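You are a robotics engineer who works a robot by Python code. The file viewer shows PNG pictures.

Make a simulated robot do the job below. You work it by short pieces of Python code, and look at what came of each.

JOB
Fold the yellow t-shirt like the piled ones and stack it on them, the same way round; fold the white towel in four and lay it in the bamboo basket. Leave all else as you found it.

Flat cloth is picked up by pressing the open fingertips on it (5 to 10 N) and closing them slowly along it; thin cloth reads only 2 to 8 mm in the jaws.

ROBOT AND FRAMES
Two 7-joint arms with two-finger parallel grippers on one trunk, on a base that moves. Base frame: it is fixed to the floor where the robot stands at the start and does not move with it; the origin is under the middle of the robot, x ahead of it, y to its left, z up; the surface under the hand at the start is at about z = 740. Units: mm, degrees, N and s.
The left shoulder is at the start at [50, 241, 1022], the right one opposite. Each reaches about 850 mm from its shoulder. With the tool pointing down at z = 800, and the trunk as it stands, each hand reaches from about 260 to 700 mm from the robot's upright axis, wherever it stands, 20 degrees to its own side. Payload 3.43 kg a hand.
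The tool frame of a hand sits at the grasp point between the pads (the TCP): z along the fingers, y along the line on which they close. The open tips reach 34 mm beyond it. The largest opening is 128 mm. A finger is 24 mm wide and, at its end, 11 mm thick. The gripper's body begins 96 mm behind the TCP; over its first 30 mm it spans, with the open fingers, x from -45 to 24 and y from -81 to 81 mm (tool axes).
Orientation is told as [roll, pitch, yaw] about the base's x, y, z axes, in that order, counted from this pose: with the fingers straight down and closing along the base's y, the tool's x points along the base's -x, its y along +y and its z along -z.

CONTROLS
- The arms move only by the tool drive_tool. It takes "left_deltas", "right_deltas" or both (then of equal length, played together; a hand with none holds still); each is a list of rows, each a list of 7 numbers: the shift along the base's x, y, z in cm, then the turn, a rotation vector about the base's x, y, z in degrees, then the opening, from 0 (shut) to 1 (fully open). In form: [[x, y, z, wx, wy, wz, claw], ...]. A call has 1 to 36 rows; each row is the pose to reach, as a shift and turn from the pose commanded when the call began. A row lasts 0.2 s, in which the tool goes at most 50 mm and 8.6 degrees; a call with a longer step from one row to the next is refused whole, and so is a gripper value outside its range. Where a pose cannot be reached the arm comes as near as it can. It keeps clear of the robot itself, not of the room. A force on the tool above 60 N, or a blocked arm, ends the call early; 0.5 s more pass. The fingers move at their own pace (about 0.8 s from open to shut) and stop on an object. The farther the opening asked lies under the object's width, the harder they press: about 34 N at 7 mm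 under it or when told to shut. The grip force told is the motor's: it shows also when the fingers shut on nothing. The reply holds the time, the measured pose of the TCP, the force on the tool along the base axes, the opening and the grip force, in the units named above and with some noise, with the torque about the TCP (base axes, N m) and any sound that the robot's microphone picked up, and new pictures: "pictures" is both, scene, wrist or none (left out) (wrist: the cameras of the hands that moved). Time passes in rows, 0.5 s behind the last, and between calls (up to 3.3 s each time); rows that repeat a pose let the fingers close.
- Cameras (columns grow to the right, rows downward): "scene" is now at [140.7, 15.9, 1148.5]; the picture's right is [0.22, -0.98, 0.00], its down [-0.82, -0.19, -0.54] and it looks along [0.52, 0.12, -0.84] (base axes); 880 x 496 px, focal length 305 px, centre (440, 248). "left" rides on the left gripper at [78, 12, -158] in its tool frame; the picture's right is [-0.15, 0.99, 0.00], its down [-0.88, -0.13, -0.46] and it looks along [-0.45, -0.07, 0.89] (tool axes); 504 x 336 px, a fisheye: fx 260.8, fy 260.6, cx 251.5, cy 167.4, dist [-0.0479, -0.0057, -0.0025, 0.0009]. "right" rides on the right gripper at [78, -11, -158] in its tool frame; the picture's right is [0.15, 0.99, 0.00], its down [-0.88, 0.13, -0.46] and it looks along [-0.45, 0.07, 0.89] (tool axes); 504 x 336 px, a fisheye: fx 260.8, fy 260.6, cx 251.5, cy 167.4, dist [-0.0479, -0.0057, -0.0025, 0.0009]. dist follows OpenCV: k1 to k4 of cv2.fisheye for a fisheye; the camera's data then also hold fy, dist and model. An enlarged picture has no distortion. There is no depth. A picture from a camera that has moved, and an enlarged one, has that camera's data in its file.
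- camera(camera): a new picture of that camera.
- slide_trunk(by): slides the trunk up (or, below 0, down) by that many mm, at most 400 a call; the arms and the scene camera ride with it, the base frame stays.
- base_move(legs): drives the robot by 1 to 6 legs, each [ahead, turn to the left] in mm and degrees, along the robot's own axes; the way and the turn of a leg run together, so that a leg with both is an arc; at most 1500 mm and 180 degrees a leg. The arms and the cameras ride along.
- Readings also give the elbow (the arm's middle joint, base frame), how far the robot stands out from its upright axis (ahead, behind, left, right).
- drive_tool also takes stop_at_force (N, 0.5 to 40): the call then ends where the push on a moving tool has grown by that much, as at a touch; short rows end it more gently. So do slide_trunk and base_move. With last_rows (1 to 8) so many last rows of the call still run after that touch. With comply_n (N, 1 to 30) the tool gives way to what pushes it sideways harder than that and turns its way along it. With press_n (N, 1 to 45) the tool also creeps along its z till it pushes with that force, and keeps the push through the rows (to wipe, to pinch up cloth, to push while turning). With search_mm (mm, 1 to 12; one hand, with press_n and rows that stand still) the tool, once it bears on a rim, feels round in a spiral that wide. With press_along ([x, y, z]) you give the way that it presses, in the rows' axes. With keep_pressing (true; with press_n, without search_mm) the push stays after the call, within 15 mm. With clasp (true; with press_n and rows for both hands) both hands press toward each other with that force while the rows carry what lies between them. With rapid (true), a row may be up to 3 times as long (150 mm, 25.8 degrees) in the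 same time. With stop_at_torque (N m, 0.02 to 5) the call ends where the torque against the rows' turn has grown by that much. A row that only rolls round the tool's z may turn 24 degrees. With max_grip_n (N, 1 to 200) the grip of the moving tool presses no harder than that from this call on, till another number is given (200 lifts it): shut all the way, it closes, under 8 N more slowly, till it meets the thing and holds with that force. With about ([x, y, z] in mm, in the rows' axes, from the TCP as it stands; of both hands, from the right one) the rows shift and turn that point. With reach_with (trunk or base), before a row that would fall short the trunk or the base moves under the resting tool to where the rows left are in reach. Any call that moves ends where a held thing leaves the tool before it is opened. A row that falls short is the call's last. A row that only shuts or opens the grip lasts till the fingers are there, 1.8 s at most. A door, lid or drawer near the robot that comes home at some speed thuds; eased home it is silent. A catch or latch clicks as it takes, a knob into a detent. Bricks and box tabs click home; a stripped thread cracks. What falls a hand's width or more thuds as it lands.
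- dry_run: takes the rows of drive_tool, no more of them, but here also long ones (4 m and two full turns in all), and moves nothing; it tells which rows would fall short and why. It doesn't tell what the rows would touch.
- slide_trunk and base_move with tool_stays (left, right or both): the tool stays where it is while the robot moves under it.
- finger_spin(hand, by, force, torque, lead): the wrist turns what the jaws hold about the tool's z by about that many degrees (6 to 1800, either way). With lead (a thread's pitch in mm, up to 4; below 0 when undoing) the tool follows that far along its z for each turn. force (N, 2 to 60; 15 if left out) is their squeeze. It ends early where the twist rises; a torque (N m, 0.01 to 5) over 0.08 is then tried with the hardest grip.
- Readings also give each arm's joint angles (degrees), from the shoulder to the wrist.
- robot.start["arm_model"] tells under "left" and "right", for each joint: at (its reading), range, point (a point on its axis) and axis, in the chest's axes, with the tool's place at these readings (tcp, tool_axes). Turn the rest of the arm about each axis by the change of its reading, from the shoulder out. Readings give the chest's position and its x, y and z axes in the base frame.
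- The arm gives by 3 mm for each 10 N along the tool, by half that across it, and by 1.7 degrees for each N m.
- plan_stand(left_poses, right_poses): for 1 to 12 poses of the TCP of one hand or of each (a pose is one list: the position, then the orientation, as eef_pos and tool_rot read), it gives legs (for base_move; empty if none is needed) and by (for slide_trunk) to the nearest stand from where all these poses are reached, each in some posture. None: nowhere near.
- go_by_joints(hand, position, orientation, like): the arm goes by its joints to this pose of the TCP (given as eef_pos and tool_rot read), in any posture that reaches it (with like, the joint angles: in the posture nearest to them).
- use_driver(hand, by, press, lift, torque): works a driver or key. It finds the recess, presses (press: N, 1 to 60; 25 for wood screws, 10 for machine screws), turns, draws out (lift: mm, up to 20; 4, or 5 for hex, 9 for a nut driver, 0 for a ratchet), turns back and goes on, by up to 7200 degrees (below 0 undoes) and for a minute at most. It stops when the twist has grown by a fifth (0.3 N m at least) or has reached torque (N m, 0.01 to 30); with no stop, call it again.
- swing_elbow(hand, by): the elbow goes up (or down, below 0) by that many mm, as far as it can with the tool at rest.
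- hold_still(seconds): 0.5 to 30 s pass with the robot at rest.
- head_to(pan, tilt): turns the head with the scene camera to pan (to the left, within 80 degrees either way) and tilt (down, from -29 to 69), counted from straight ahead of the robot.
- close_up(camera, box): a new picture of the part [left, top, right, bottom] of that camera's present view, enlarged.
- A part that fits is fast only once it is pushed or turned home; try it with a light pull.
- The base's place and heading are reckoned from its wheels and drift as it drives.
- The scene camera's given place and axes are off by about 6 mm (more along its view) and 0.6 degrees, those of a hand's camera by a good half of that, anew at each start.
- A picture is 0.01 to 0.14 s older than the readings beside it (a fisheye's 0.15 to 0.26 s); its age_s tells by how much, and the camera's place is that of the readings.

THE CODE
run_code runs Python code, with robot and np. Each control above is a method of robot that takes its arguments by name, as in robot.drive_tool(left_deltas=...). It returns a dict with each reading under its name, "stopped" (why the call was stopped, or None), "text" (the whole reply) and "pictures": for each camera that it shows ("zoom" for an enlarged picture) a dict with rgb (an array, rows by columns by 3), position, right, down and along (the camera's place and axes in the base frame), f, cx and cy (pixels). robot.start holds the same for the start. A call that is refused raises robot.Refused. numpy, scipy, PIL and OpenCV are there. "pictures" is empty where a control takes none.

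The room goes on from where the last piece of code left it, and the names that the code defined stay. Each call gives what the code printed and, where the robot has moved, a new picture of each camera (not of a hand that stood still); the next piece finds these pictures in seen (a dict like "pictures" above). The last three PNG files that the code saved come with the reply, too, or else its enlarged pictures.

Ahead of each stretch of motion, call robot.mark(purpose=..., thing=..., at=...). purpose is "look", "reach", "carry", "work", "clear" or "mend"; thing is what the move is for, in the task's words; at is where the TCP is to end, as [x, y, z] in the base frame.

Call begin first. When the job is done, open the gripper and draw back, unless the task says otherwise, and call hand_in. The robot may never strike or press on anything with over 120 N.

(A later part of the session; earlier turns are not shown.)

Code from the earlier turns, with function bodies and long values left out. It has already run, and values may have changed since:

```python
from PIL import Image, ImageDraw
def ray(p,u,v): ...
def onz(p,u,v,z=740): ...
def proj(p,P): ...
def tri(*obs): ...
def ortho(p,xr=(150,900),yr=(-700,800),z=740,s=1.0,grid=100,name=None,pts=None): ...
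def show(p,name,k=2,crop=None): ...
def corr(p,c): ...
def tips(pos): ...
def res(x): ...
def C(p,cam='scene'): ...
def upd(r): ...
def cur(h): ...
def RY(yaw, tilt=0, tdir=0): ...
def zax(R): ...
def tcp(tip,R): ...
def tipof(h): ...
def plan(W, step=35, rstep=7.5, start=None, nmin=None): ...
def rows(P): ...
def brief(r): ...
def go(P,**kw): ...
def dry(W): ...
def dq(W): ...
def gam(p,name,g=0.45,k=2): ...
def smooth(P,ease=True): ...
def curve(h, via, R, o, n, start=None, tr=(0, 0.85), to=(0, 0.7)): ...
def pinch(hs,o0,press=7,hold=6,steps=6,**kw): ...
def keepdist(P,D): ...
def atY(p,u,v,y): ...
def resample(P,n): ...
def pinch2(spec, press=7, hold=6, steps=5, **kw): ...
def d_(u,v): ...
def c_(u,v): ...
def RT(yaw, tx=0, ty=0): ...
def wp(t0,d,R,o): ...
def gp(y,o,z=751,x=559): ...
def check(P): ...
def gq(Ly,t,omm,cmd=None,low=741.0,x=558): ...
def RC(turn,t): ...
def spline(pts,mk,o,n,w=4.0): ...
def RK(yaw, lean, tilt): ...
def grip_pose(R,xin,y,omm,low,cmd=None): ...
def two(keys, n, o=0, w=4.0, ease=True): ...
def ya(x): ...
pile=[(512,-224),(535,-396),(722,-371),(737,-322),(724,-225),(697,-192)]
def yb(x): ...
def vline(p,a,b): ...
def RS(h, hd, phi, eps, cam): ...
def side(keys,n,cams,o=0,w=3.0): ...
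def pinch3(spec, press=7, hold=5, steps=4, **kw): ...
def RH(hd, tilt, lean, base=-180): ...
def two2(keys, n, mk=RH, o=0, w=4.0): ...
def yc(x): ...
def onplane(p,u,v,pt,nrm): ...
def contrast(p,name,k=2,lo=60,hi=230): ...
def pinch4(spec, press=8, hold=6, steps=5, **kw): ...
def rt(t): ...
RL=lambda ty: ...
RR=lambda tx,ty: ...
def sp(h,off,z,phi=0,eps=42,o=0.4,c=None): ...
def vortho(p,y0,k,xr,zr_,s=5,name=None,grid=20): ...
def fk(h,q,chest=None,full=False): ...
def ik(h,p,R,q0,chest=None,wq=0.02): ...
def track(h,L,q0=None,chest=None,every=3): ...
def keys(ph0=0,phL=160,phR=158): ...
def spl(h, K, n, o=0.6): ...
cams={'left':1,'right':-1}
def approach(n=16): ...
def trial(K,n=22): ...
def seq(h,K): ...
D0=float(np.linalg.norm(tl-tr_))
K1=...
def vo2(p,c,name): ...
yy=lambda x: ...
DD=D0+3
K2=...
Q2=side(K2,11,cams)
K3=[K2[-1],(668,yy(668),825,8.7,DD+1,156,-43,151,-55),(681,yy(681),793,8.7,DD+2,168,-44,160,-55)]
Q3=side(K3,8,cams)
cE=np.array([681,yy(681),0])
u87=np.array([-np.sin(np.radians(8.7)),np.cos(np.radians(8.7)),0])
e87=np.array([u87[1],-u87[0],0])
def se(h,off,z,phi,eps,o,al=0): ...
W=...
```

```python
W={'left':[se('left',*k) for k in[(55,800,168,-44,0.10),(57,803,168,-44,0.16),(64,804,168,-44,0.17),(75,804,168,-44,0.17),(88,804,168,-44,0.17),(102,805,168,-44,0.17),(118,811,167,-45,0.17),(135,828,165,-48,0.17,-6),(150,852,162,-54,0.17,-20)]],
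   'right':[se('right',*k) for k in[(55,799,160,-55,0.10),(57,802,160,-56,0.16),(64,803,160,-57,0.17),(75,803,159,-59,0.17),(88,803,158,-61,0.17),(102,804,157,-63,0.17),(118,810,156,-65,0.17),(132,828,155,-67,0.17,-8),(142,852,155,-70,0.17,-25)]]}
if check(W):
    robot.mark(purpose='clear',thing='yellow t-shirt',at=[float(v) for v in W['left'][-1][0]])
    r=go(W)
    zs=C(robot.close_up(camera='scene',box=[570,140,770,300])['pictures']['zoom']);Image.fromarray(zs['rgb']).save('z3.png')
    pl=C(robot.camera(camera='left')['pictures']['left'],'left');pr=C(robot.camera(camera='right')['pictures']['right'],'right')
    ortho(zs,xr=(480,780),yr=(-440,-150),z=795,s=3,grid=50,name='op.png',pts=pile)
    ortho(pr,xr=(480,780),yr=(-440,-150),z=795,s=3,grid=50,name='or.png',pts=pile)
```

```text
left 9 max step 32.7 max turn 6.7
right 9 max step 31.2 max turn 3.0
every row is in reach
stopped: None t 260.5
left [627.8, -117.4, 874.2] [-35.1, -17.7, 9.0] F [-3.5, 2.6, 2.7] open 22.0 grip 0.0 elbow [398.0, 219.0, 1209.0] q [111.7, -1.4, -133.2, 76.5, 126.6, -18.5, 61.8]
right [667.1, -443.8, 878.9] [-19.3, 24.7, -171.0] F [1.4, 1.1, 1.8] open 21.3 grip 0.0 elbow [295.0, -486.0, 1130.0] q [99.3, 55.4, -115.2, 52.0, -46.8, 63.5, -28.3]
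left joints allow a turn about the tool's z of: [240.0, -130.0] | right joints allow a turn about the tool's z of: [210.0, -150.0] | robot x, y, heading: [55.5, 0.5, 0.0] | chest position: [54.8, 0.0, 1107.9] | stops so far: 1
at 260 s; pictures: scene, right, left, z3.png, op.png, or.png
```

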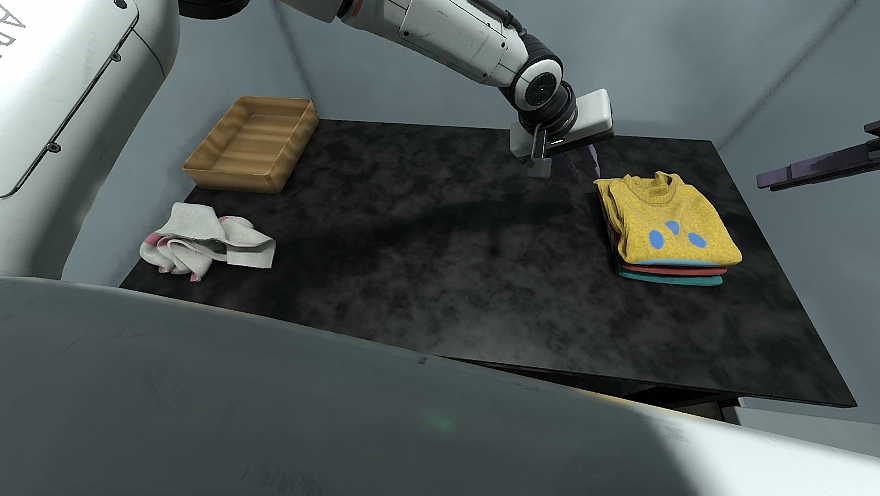

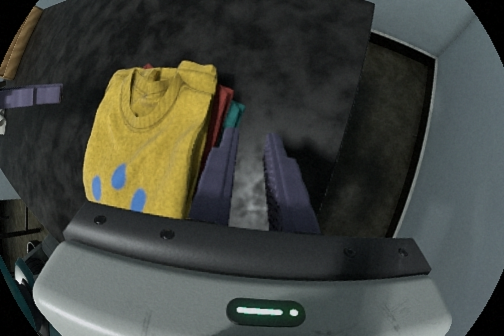

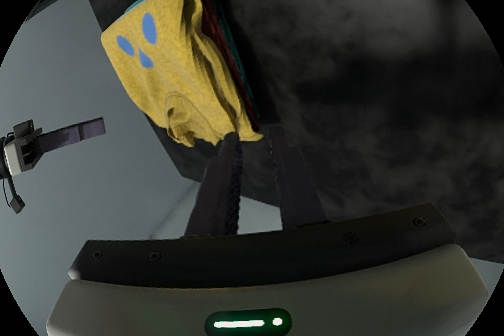

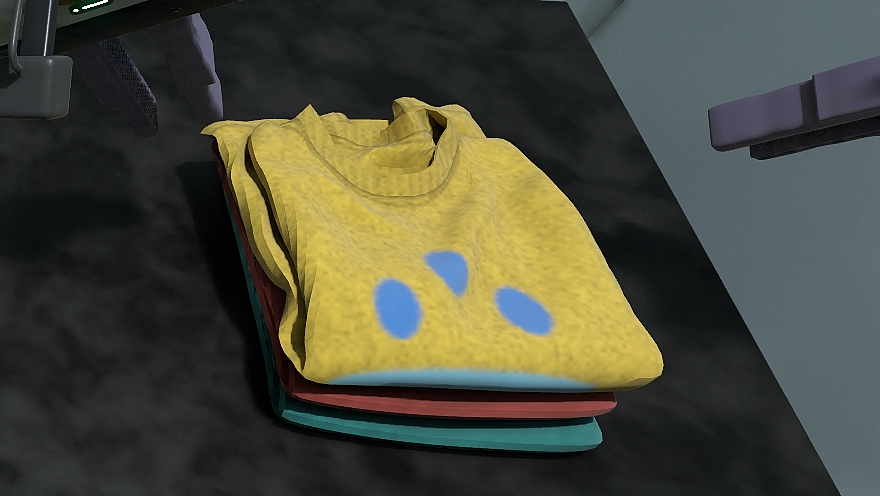

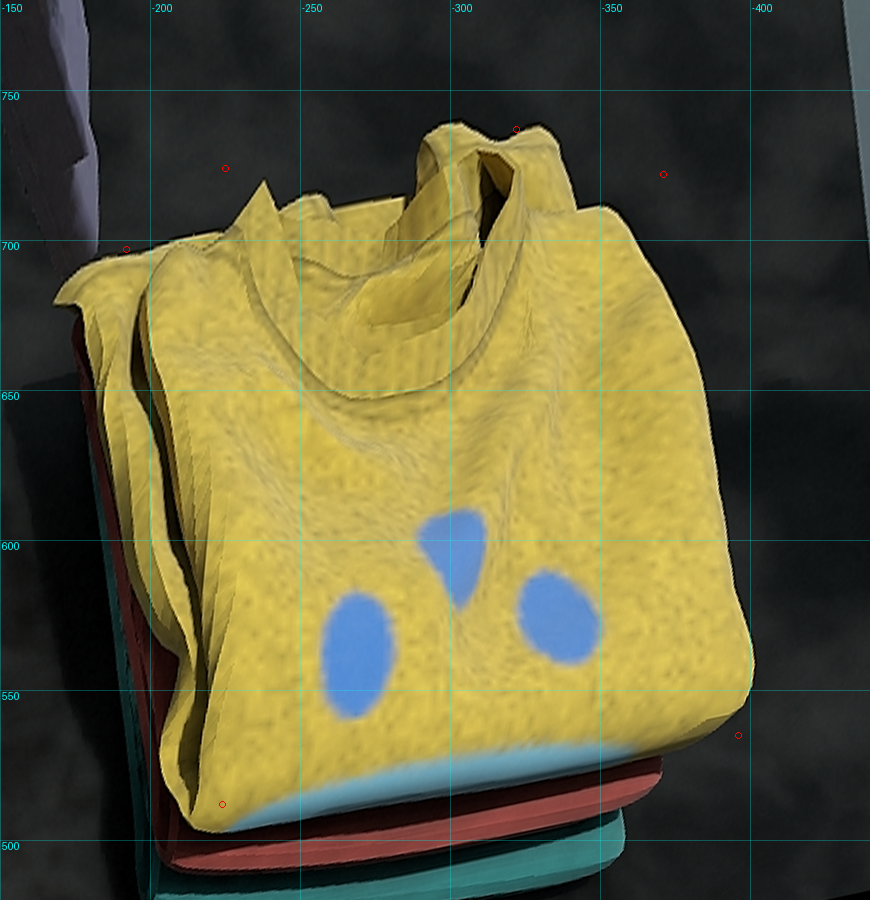

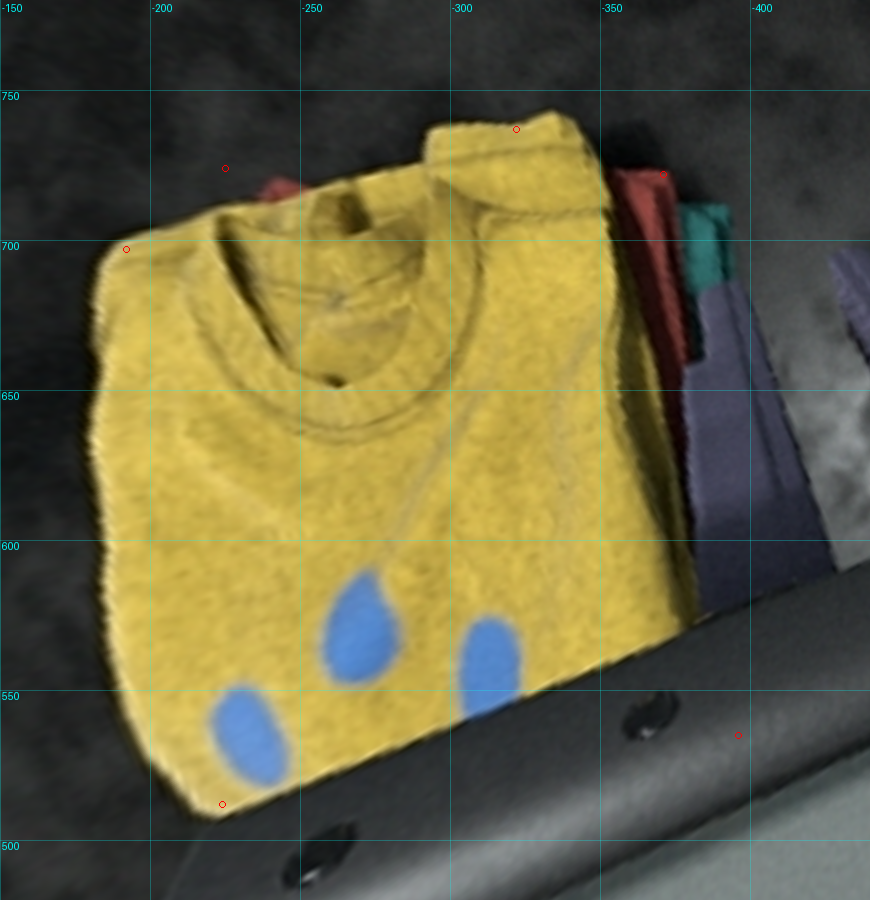

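```python
zr=C(robot.close_up(camera='right',box=[70,50,260,230])['pictures']['zoom'],'right');Image.fromarray(zr['rgb']).save('z2.png')
zl=C(robot.close_up(camera='left',box=[90,0,290,170])['pictures']['zoom'],'left');Image.fromarray(zl['rgb']).save('z1.png')
from scipy import ndimage as ni
def blues(p):
    a=p['rgb'].astype(float);m=(a[...,2]>a[...,0]+40)&(a[...,2]>a[...,1]+25)
    lb,n=ni.label(m);out=[]
    for i in range(1,n+1):
        if (lb==i).sum()>150: out.append((np.array(ni.center_of_mass(lb==i))[::-1].round(1),(lb==i).sum()))
    return out
print(blues(zs),blues(zr),blues(zl),sep='\n')
```

```text
[(array([449.6, 269.1]), np.int64(1069)), (array([397.1, 308.3]), np.int64(1922)), (array([523., 311.]), np.int64(1529))]
[(array([205. , 354.2]), np.int64(1373)), (array([141.9, 378.6]), np.int64(1075)), (array([252.3, 402.6]), np.int64(1240))]
[(array([208.5, 176.2]), np.int64(1896)), (array([156.1, 210.1]), np.int64(1129)), (array([211.2, 254.8]), np.int64(649))]
at 260 s; pictures: z2.png, z1.png
```

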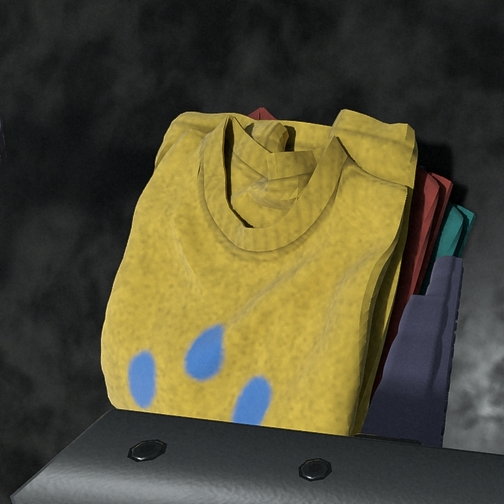

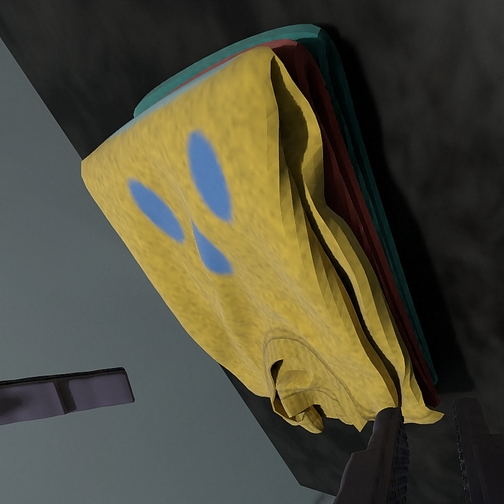

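```python
print('mid drop',tri((zs,449.6,269.1),(zr,205,354.2)),tri((zs,449.6,269.1),(zl,211.2,254.8)))
print('left drop',tri((zs,397.1,308.3),(zr,141.9,378.6),(zl,208.5,176.2)))
print('right drop',tri((zs,523,311),(zl,156.1,210.1)))
print('collar front',tri((zs,402,196),(zr,255,251)))
print('L collar pt',tri((zs,309,105),(zr,231,116)))
print('R collar pt',tri((zs,425,108),(zr,337,135)))
print('near-left top corner',tri((zs,305,372),(zl,271,47)))
print('near-right corner',tri((zs,662,375),(zl,82,164)))
print('hem far-left',tri((zs,202,132),(zl,443,416)))
print('red near-left',tri((zs,293,398),(zl,298,42)))
print('teal near-left',tri((zs,282,413),(zl,322,27)))
```

```text
mid drop (array([ 577.6, -287.3,  815.2]), [0.3, 0.3]) (array([ 585.7, -293.1,  808.1]), [1.0, 1.0])
left drop (array([ 545.3, -254.8,  815.3]), [1.0, 0.6, 0.5])
right drop (array([ 563.1, -326.1,  807.3]), [0.0, 0.0])
collar front (array([ 641.6, -280.1,  800.9]), [1.0, 1.0])
L collar pt (array([ 707.6, -232.5,  803.5]), [0.7, 0.7])
R collar pt (array([ 720.5, -303.5,  803. ]), [0.0, 0.0])
near-left top corner (array([ 510.4, -216.5,  790. ]), [1.1, 1.1])
near-right corner (array([ 540.6, -393.5,  799.1]), [0.6, 0.6])
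hem far-left (array([ 704.7, -178.5,  774.1]), [1.2, 1.2])
red near-left (array([ 511. , -223.5,  764.2]), [0.4, 0.4])
teal near-left (array([ 509.2, -223.5,  747.9]), [0.9, 0.9])
at 260 s; pictures: none, as the robot has not moved
```

```python
zt=C(robot.close_up(camera='scene',box=[120,180,300,300])['pictures']['zoom']);Image.fromarray(zt['rgb']).save('z3.png')
ortho(zt,xr=(280,580),yr=(360,760),z=745,s=2.5,grid=50,name='ot.png')
ps=C(robot.camera(camera='scene')['pictures']['scene'])
ortho(ps,xr=(200,1000),yr=(-600,850),z=741,s=0.9,grid=100,name='o.png')
```

```text
at 260 s; pictures: z3.png, ot.png, o.png
```

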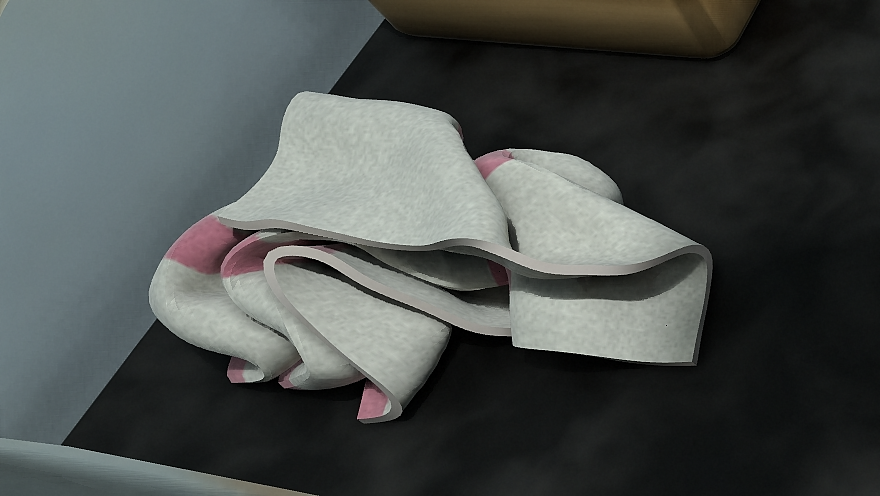

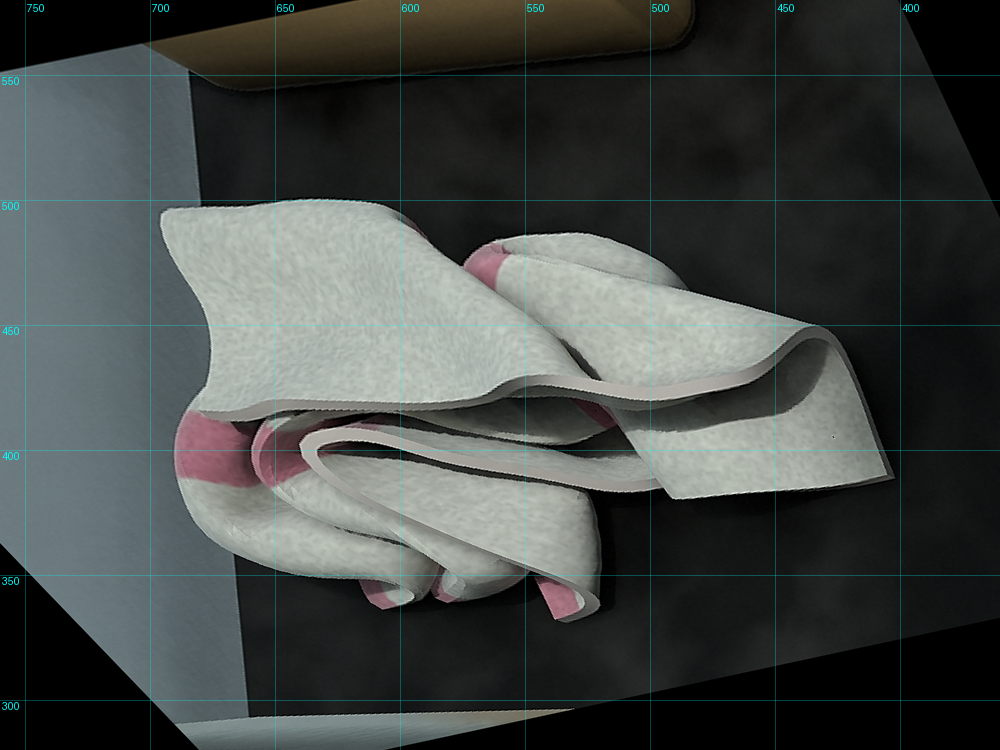

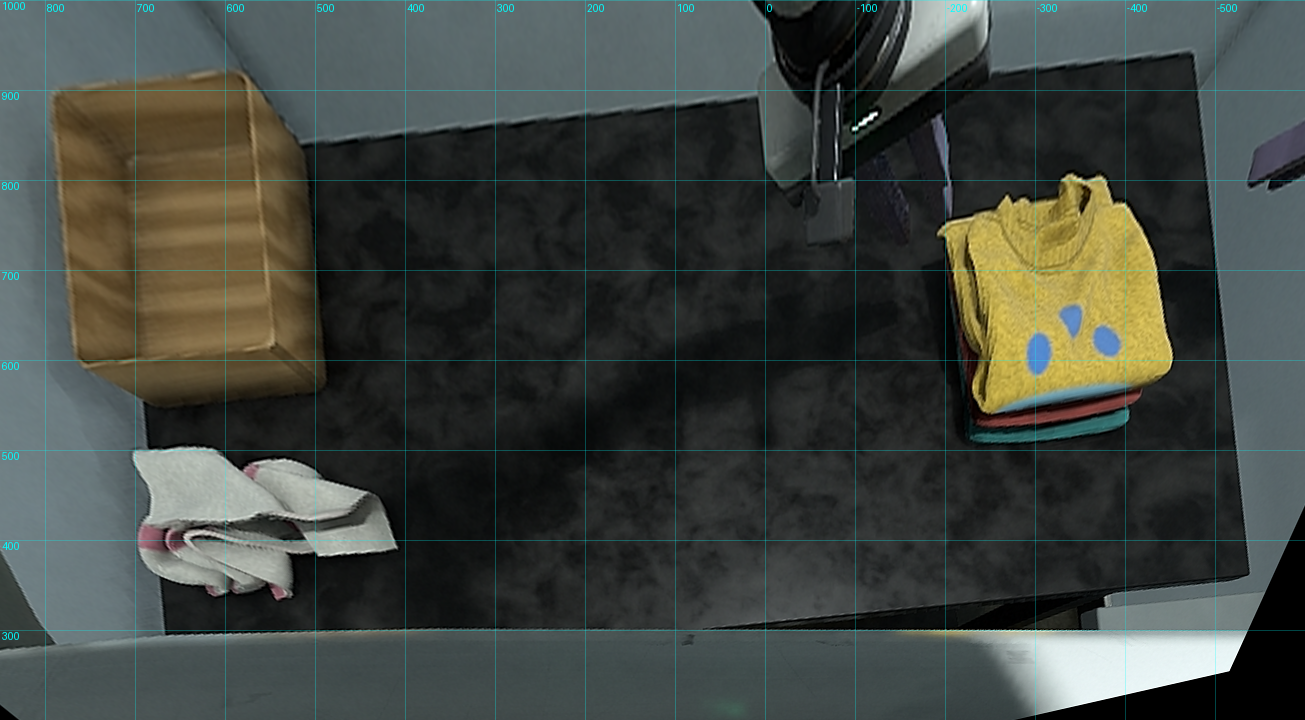

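```python
RsR=RT(-171.3,3,0);gR=tcp((582,yy(582)+3,824),RsR)
RA=RT(22,0,0);gA=tcp((398,412,815),RA)
P={'left':curve('left',[(560,60,930),(430,330,930),gA],RA,0.42,17),
   'right':curve('right',[(620,-380,910),gR+np.array([0,0,40]),gR],RsR,0.10,9)}
sm=[(tcp((582,yy(582)+3,z),RsR),RsR,o) for z,o in[(808,0.10),(796,0.10),(791,0.12),(790,0.26),(790,0.42),(790,0.58),(790,0.74),(790,0.9)]]
P['right']+=sm
if check(P):
    robot.mark(purpose='work',thing='yellow t-shirt',at=[float(v) for v in sm[-1][0]])
    r=go(P)
    zs=C(robot.close_up(camera='scene',box=[570,140,770,300])['pictures']['zoom']);Image.fromarray(zs['rgb']).save('z3.png')
    pl=C(robot.camera(camera='left')['pictures']['left'],'left');show(pl,'l.png',2)
```

```text
left 17 max step 42.7 max turn 3.0
right 17 max step 25.9 max turn 3.8
every row is in reach
stopped: None t 265.0
left [398.7, 411.5, 849.0] [0.0, 0.0, 21.7] F [-1.8, 2.8, 2.8] open 54.1 grip 0.0 elbow [134.0, 551.0, 1112.0] q [120.2, 88.1, -125.5, 119.8, 88.3, -85.0, 53.2]
right [580.9, -296.1, 826.6] [0.4, 3.1, -171.2] F [1.6, -0.6, 7.2] open 114.8 grip 0.0 elbow [330.0, -447.0, 1167.0] q [107.5, 44.6, -125.1, 87.3, -77.6, 66.0, 28.2]
left joints allow a turn about the tool's z of: [220.0, -110.0] | right joints allow a turn about the tool's z of: [150.0, -200.0] | robot x, y, heading: [55.5, 0.5, 0.0] | chest position: [54.6, 0.3, 1108.3] | stops so far: 1
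at 265 s; pictures: scene, right, left, z3.png, l.png
```

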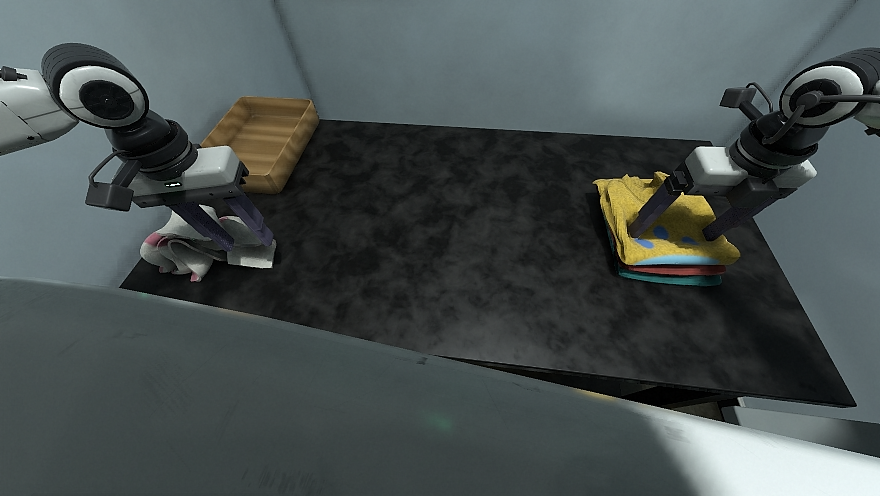

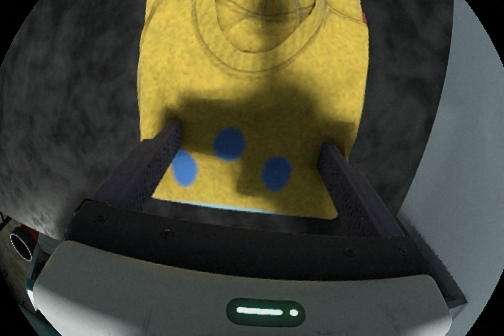

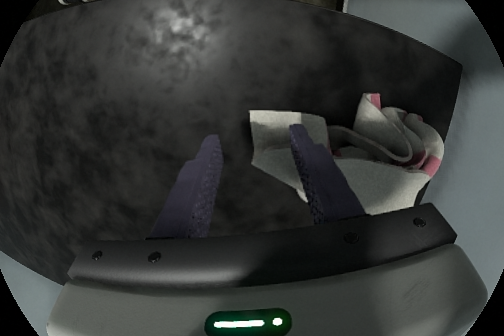

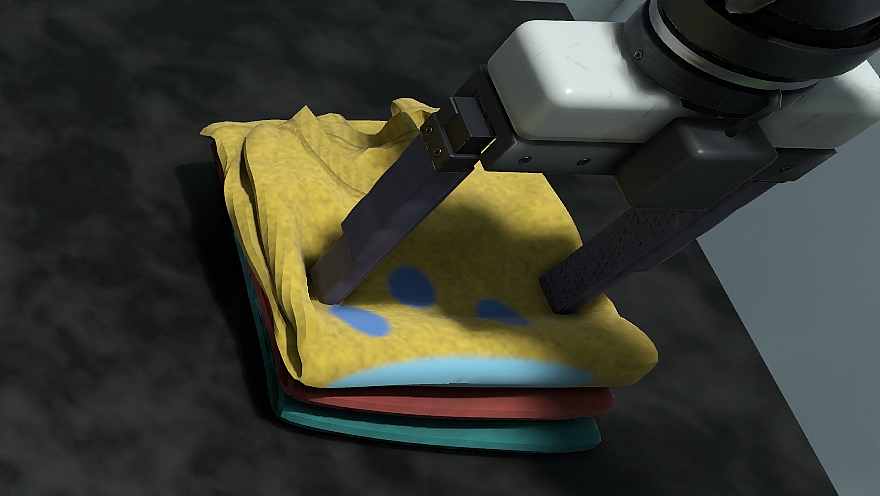

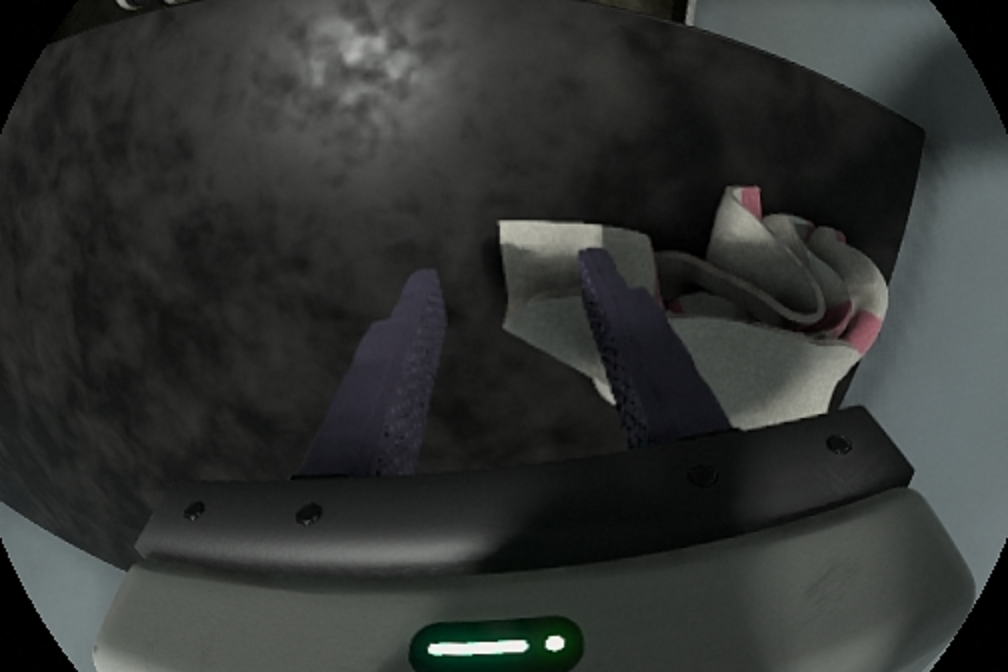

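```python
zl=C(robot.close_up(camera='left',box=[235,75,455,235])['pictures']['zoom'],'left')
Image.fromarray(zl['rgb']).resize((1008,1008),Image.BICUBIC).save('z1.png')
ortho(zl,xr=(300,500),yr=(370,700),z=745,s=3,grid=50,name='ol.png')
print(zl['rgb'].shape,zl['position'])
```

```text
(504, 504, 3) [ 324.8  392.  1004.8]
at 265 s; pictures: z1.png, ol.png
```

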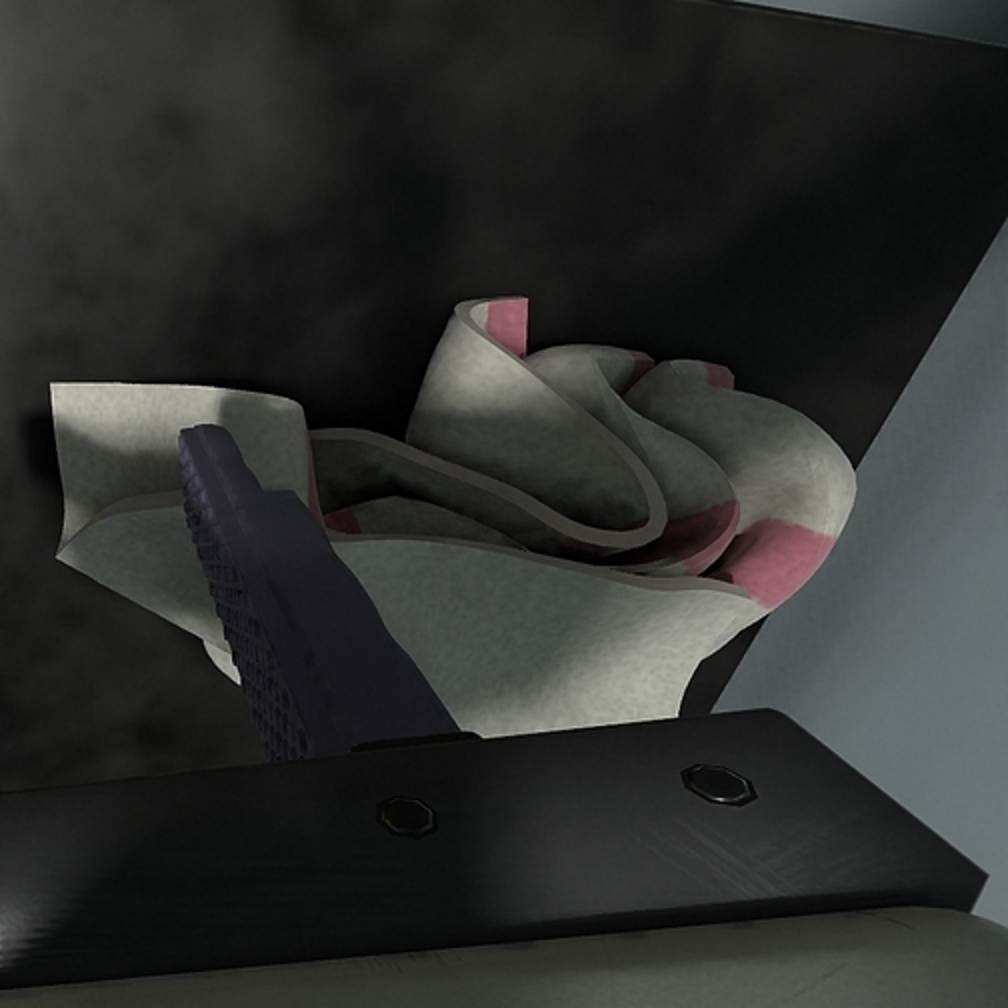

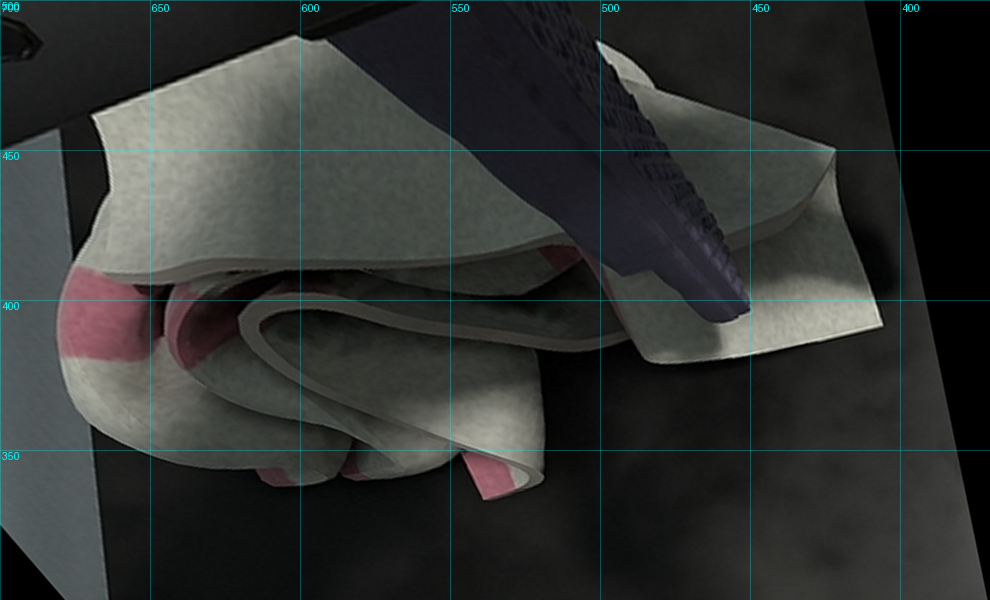

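```python
print('A',tri((zt,695,362),(zl,25.5,191.5)))
print('curl top',tri((zt,708,250),(zl,28.5,278)))
print('B',tri((zt,218,218),(zl,383,303)))
print('A-edge bend',tri((zt,515,345),(zl,148,201)))
print('pink foot',tri((zt,358,418),(zl,263,149.5)))
print('far-left top',tri((zt,300,93),(zl,340,355)))
```

```text
A (array([392.4, 406.7, 740.7]), [0.4, 0.4])
curl top (array([444. , 421.1, 754.9]), [1.2, 1.2])
B (array([402. , 642.8, 772.9]), [0.5, 0.5])
A-edge bend (array([376.9, 479.2, 756.7]), [0.3, 0.3])
pink foot (array([333.9, 540.9, 741.8]), [0.3, 0.3])
far-left top (array([419.5, 559. , 846.2]), [12.8, 12.8])
at 265 s; pictures: none, as the robot has not moved
```

```python
a_=np.radians(15.6);eA=np.array([np.cos(a_),np.sin(a_),0]);nA=np.array([-eA[1],eA[0],0])
RA=RY(15.6,5,105.6);cA=np.array([392.4,406.7,0])+15*eA+20*nA
gA=tcp(cA+np.array([0,0,752]),RA)
pR_,RR_,oR_=cur('right')
P={'left':curve('left',[gA+np.array([0,0,30]),gA],RA,0.36,6),'right':curve('right',[pR_+np.array([0,0,50]),pR_+np.array([-15,10,75])],RR_,0.9,6)}
if check(P):
    robot.mark(purpose='reach',thing='white towel',at=[float(v) for v in gA])
    go(P)
    pinch4({'left':(0.36,(0,0,-6),nA)},press=7,hold=4)
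    print(tipof('left'))
    zl=C(robot.close_up(camera='left',box=[170,60,370,220])['pictures']['zoom'],'left');Image.fromarray(zl['rgb']).save('z1.png')
    z3=robot.close_up(camera='scene',box=[150,190,310,290]);Image.fromarray(z3['pictures']['zoom']['rgb']).save('z2.png')
    zs=C(robot.close_up(camera='scene',box=[570,140,770,300])['pictures']['zoom']);Image.fromarray(zs['rgb']).save('z3.png')
```

```text
left 6 max step 13.1 max turn 1.5
right 6 max step 15.7 max turn 0.0
every row is in reach
stopped: None t 266.9
left [402.9, 426.8, 787.8] [5.1, -0.2, 15.8] F [-3.9, 1.7, 4.9] open 45.4 grip 0.6 elbow [158.0, 547.0, 1111.0] q [106.5, 83.5, -124.2, 116.5, 79.9, -77.0, 50.1]
right [565.3, -286.3, 899.0] [0.5, 2.9, -171.2] F [1.9, 0.6, 0.0] open 115.5 grip 0.1 elbow [312.0, -455.0, 1196.0] q [115.9, 46.6, -122.3, 92.3, -74.6, 74.8, 30.5]
left joints allow a turn about the tool's z of: [220.0, -120.0] | right joints allow a turn about the tool's z of: [140.0, -200.0] | robot x, y, heading: [55.5, 0.5, 0.0] | chest position: [54.8, -0.1, 1107.3] | stops so far: 1
stopped: None t 270.2
left [397.3, 446.9, 783.2] [4.9, 0.2, 15.9] F [-4.3, 1.3, 2.5] open 0.0 grip 25.9 elbow [143.0, 550.0, 1107.0] q [105.8, 86.3, -123.7, 114.6, 79.8, -77.0, 45.8]
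right [565.4, -286.4, 898.9] [0.5, 2.9, -171.2] F [1.9, 0.8, -0.3] open 115.5 grip 0.0 elbow [312.0, -455.0, 1196.0] q [115.9, 46.7, -122.3, 92.3, -74.6, 74.8, 30.4]
left joints allow a turn about the tool's z of: [210.0, -120.0] | robot x, y, heading: [55.5, 0.5, 0.0] | chest position: [55.0, 0.1, 1107.3] | stops so far: 1
[396.4 449.7 749.3]
at 270 s; pictures: scene, right, left, z1.png, z2.png, z3.png
```

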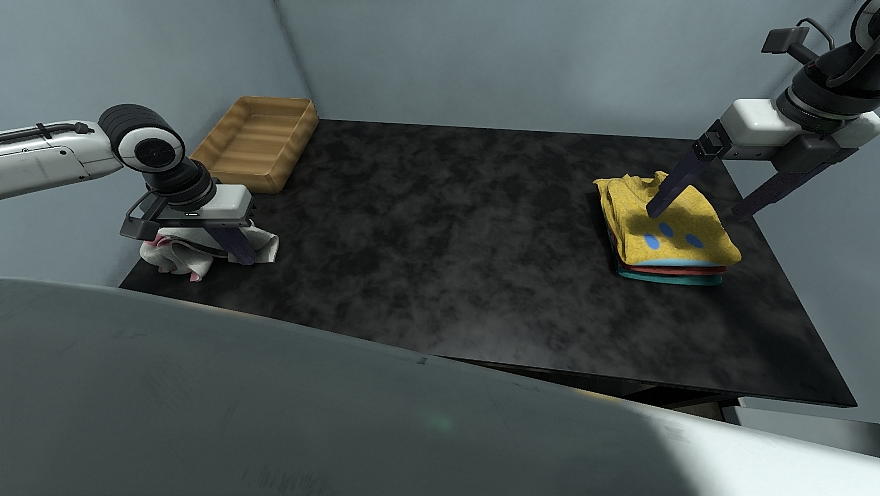

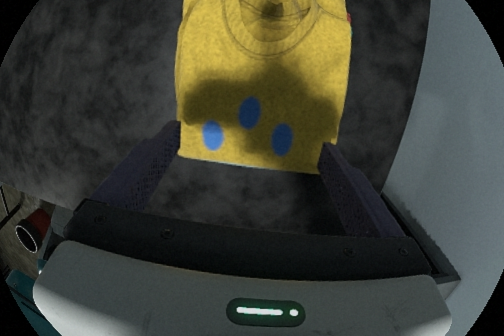

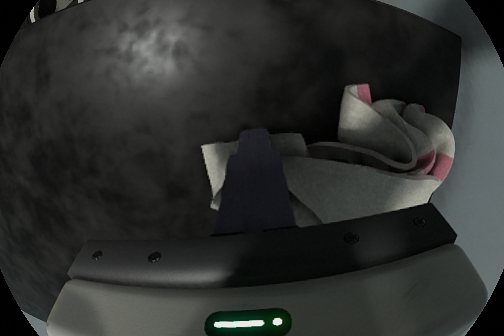

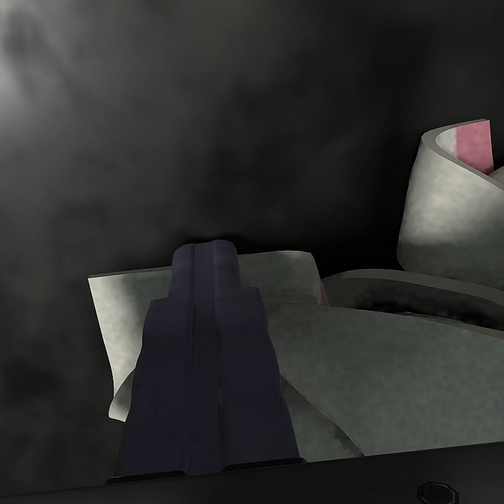

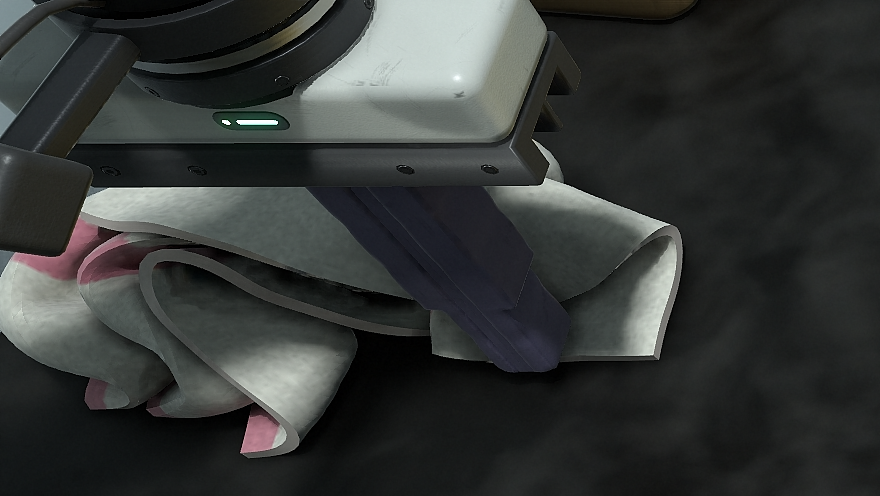

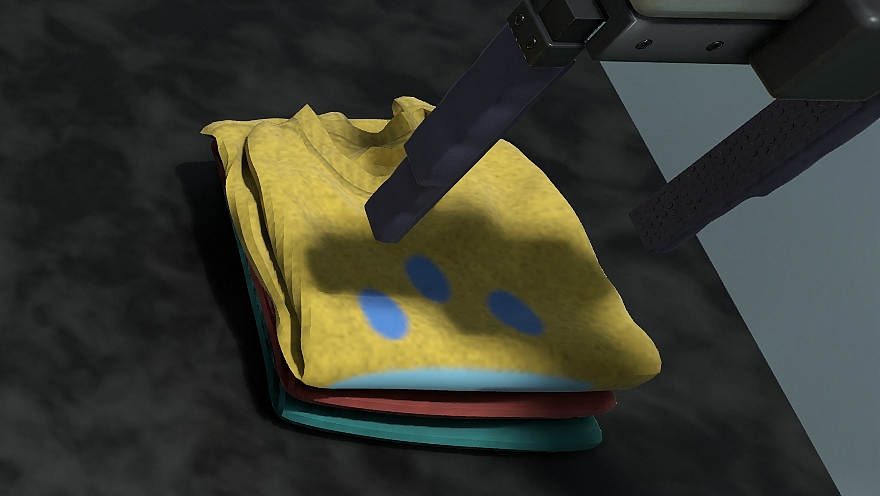

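```python
z2=C(z3['pictures']['zoom'])
A_,e_=tri((z2,660,357),(zl,89,277));print(A_,e_)
def lp(h,R,cen,omm,low,cmd=None):
    # tips' centre over 'cen', lowest finger edge at height 'low'
    c=R.apply([0,1,0]);w=R.apply([1,0,0])
    t=np.array([cen[0],cen[1],low+abs(c[2])*(omm/2+9)+abs(w[2])*10])
    return (tcp(t,R),R,omm/128 if cmd is None else cmd)
R15=RY(15.6,14,105.6);R10=RY(15.6,10,105.6)
A0=np.array([A_[0],A_[1],0]);cA=A0+16*eA+21*nA
L=[lp('left',R10,cA+20*nA,8,755),lp('left',R15,cA+8*nA,30,753),lp('left',R15,cA,42,748),lp('left',R15,cA,42,742),lp('left',R15,cA,42,738.5),lp('left',R15,cA,42,738.2)]
for o_,on in[(42,34),(36,26),(28,18),(20,12),(12,0),(6,0),(6,0)]:
    L.append(lp('left',R15,cA+2*nA*(42-o_)/36,o_,738.2+1.5*(42-o_)/36,on/128))
print([ (p+34*zax(R)).round(1).tolist() for p,R,o in L])
P={'left':L}
if check(P):
    robot.mark(purpose='mend',thing='white towel',at=[float(v) for v in L[-1][0]])
    go({'left':L[:6]});print(tipof('left'))
    z3=robot.close_up(camera='scene',box=[190,210,310,290]);Image.fromarray(z3['pictures']['zoom']['rgb']).save('z2.png')
    zl=C(robot.close_up(camera='left',box=[170,60,370,220])['pictures']['zoom'],'left');Image.fromarray(zl['rgb']).save('z1.png')
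```

```text
[405.  408.6 739.2] [0.2, 0.2]
[[409.4, 452.4, 757.3], [412.6, 440.8, 758.8], [414.8, 433.1, 755.3], [414.8, 433.1, 749.3], [414.8, 433.1, 745.8], [414.8, 433.1, 745.5], [414.8, 433.1, 745.5], [414.7, 433.5, 745.0], [414.6, 433.9, 744.3], [414.4, 434.3, 743.7], [414.3, 434.7, 743.1], [414.2, 435.1, 742.6], [414.2, 435.1, 742.6]]
left 13 max step 15.6 max turn 5.1
every row is in reach
stopped: None t 271.7
left [416.7, 425.0, 781.6] [14.0, -0.4, 15.5] F [-4.5, -0.5, 9.9] open 41.0 grip 0.1 elbow [203.0, 536.0, 1115.0] q [102.1, 74.6, -122.4, 114.7, 75.9, -81.4, 57.7]
right [565.0, -286.6, 898.8] [0.5, 2.9, -171.2] F [2.1, 1.2, -0.7] open 115.5 grip 0.0 elbow [312.0, -455.0, 1194.0] q [116.1, 46.7, -122.2, 92.3, -74.5, 75.1, 30.4]
left joints allow a turn about the tool's z of: [230.0, -110.0] | robot x, y, heading: [55.5, 0.5, 0.0] | chest position: [54.6, -0.3, 1104.9] | stops so far: 1
[414.7 433.  748.6]
at 272 s; pictures: scene, left, z2.png, z1.png
```

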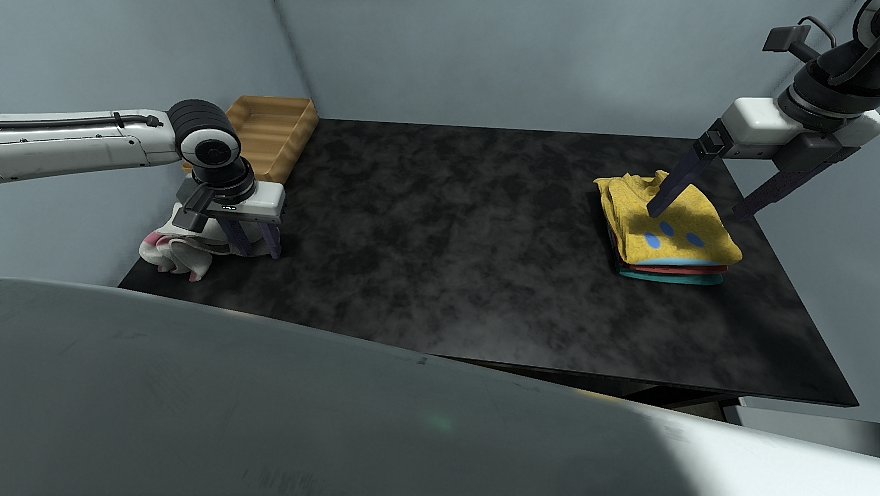

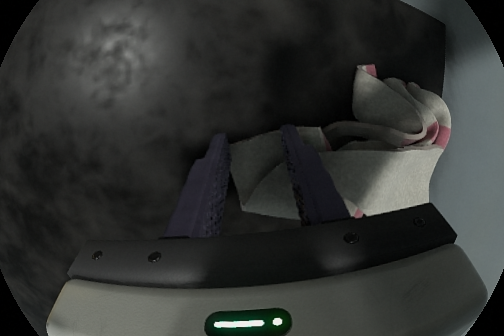

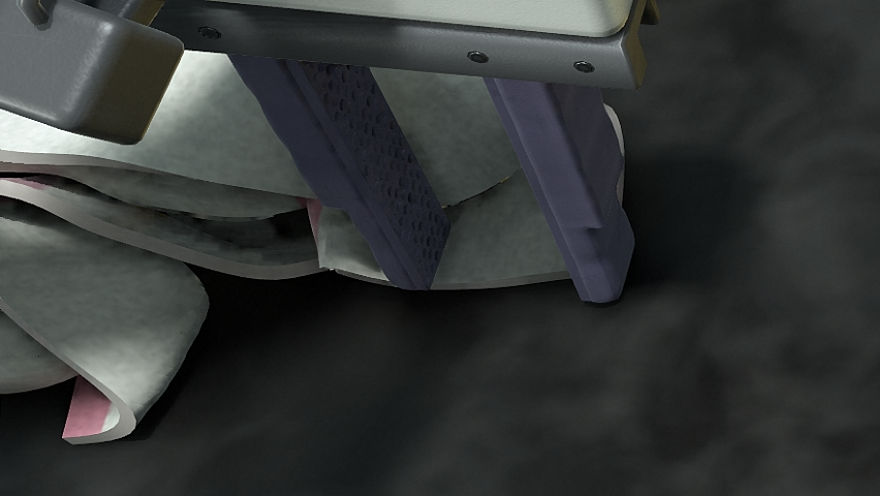

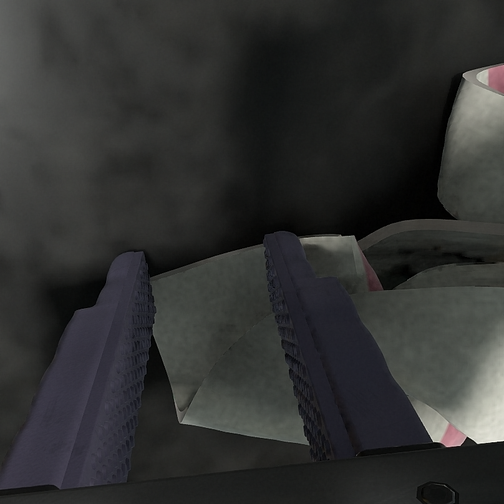

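```python
def rel(L,base):
    p0,R0_,_=base
    return [[float(x) for x in np.r_[(p-p0)/10,np.degrees((R*R0_.inv()).as_rotvec()),np.clip(o,0,1)]] for p,R,o in L]
r=upd(robot.drive_tool(left_deltas=rel(L[6:],L[5])));brief(r);print(tipof('left'))
z3=robot.close_up(camera='scene',box=[190,210,310,290]);Image.fromarray(z3['pictures']['zoom']['rgb']).save('z2.png')
zl=C(robot.close_up(camera='left',box=[170,60,370,220])['pictures']['zoom'],'left');Image.fromarray(zl['rgb']).save('z1.png')
CMD={'left':L[-1]}
```

```text
stopped: None t 279.5
left [416.5, 426.4, 777.1] [13.9, -0.2, 15.6] F [-2.2, -2.1, 5.0] open 1.9 grip 0.2 elbow [203.0, 536.0, 1114.0] q [101.5, 74.6, -122.4, 114.2, 75.7, -80.8, 57.5]
right [565.2, -286.7, 898.8] [0.5, 2.9, -171.2] F [2.2, 1.1, -0.3] open 115.5 grip 0.0 elbow [312.0, -455.0, 1194.0] q [116.1, 46.7, -122.2, 92.3, -74.5, 75.1, 30.4]
left joints allow a turn about the tool's z of: [230.0, -110.0] | robot x, y, heading: [55.5, 0.5, 0.0] | chest position: [54.8, -0.3, 1105.0] | stops so far: 1
[414.4 434.3 744.1]
at 280 s; pictures: scene, left, z2.png, z1.png
```

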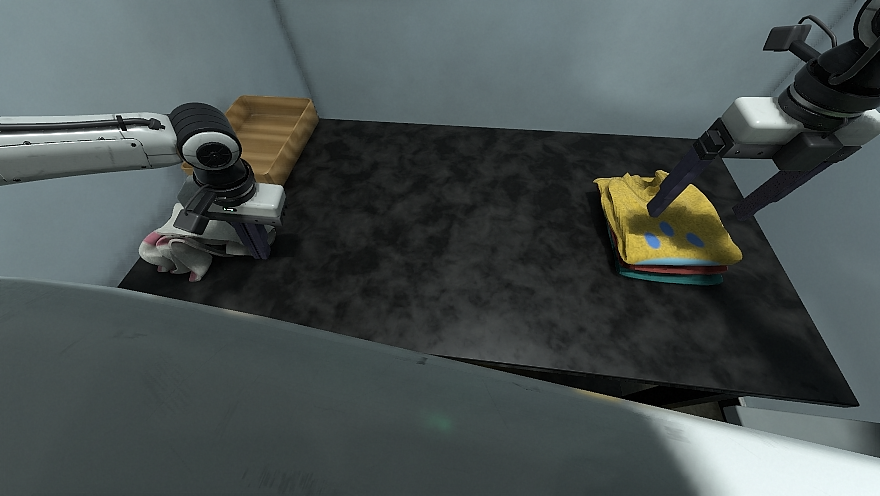

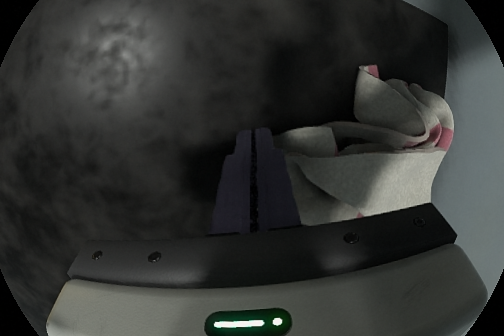

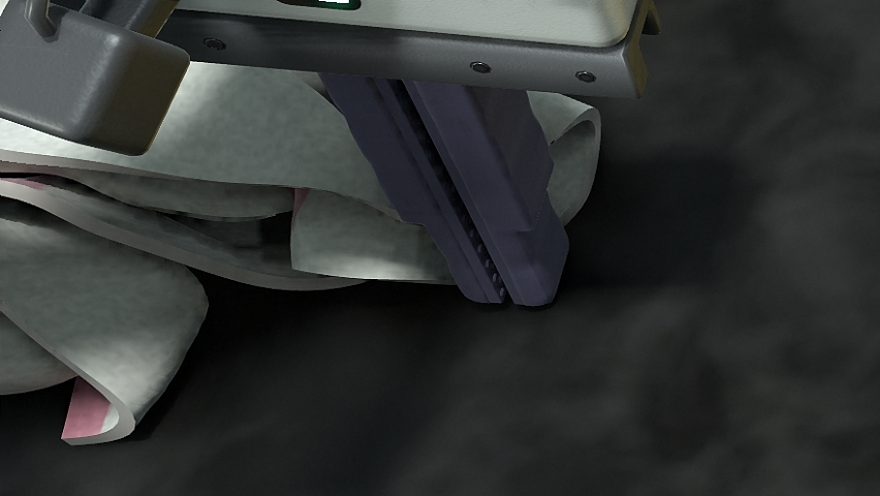

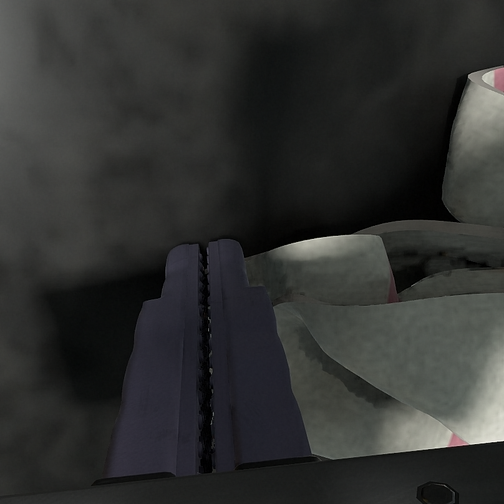

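```python
base=CMD['left'];p0=base[0]
L=[(p0,R15,0),(p0+np.array([0,0,6]),R15,0),(p0+np.array([-1,-2,18]),R15,0),(p0+np.array([-3,-6,32]),R15,0)]
robot.mark(purpose='carry',thing='white towel',at=[float(v) for v in L[-1][0]])
r=upd(robot.drive_tool(left_deltas=rel(L,base)));brief(r);print(tipof('left'))
z3=robot.close_up(camera='scene',box=[170,195,310,290]);Image.fromarray(z3['pictures']['zoom']['rgb']).save('z2.png')
zl=C(robot.close_up(camera='left',box=[170,60,370,220])['pictures']['zoom'],'left');Image.fromarray(zl['rgb']).save('z1.png')
```

```text
stopped: None t 281.3
left [412.6, 421.2, 807.2] [13.9, -0.2, 15.7] F [-2.0, -0.4, 0.4] open 0.0 grip 26.3 elbow [194.0, 538.0, 1118.0] q [104.4, 76.4, -119.7, 117.1, 77.9, -86.1, 57.5]
right [565.4, -286.4, 898.8] [0.5, 2.9, -171.2] F [2.2, 0.9, -0.1] open 115.5 grip 0.1 elbow [312.0, -455.0, 1194.0] q [116.1, 46.7, -122.2, 92.3, -74.5, 75.1, 30.4]
left joints allow a turn about the tool's z of: [230.0, -110.0] | robot x, y, heading: [55.5, 0.5, 0.0] | chest position: [55.1, 0.1, 1104.9] | stops so far: 1
[410.5 429.1 774.2]
at 281 s; pictures: scene, left, z2.png, z1.png
```

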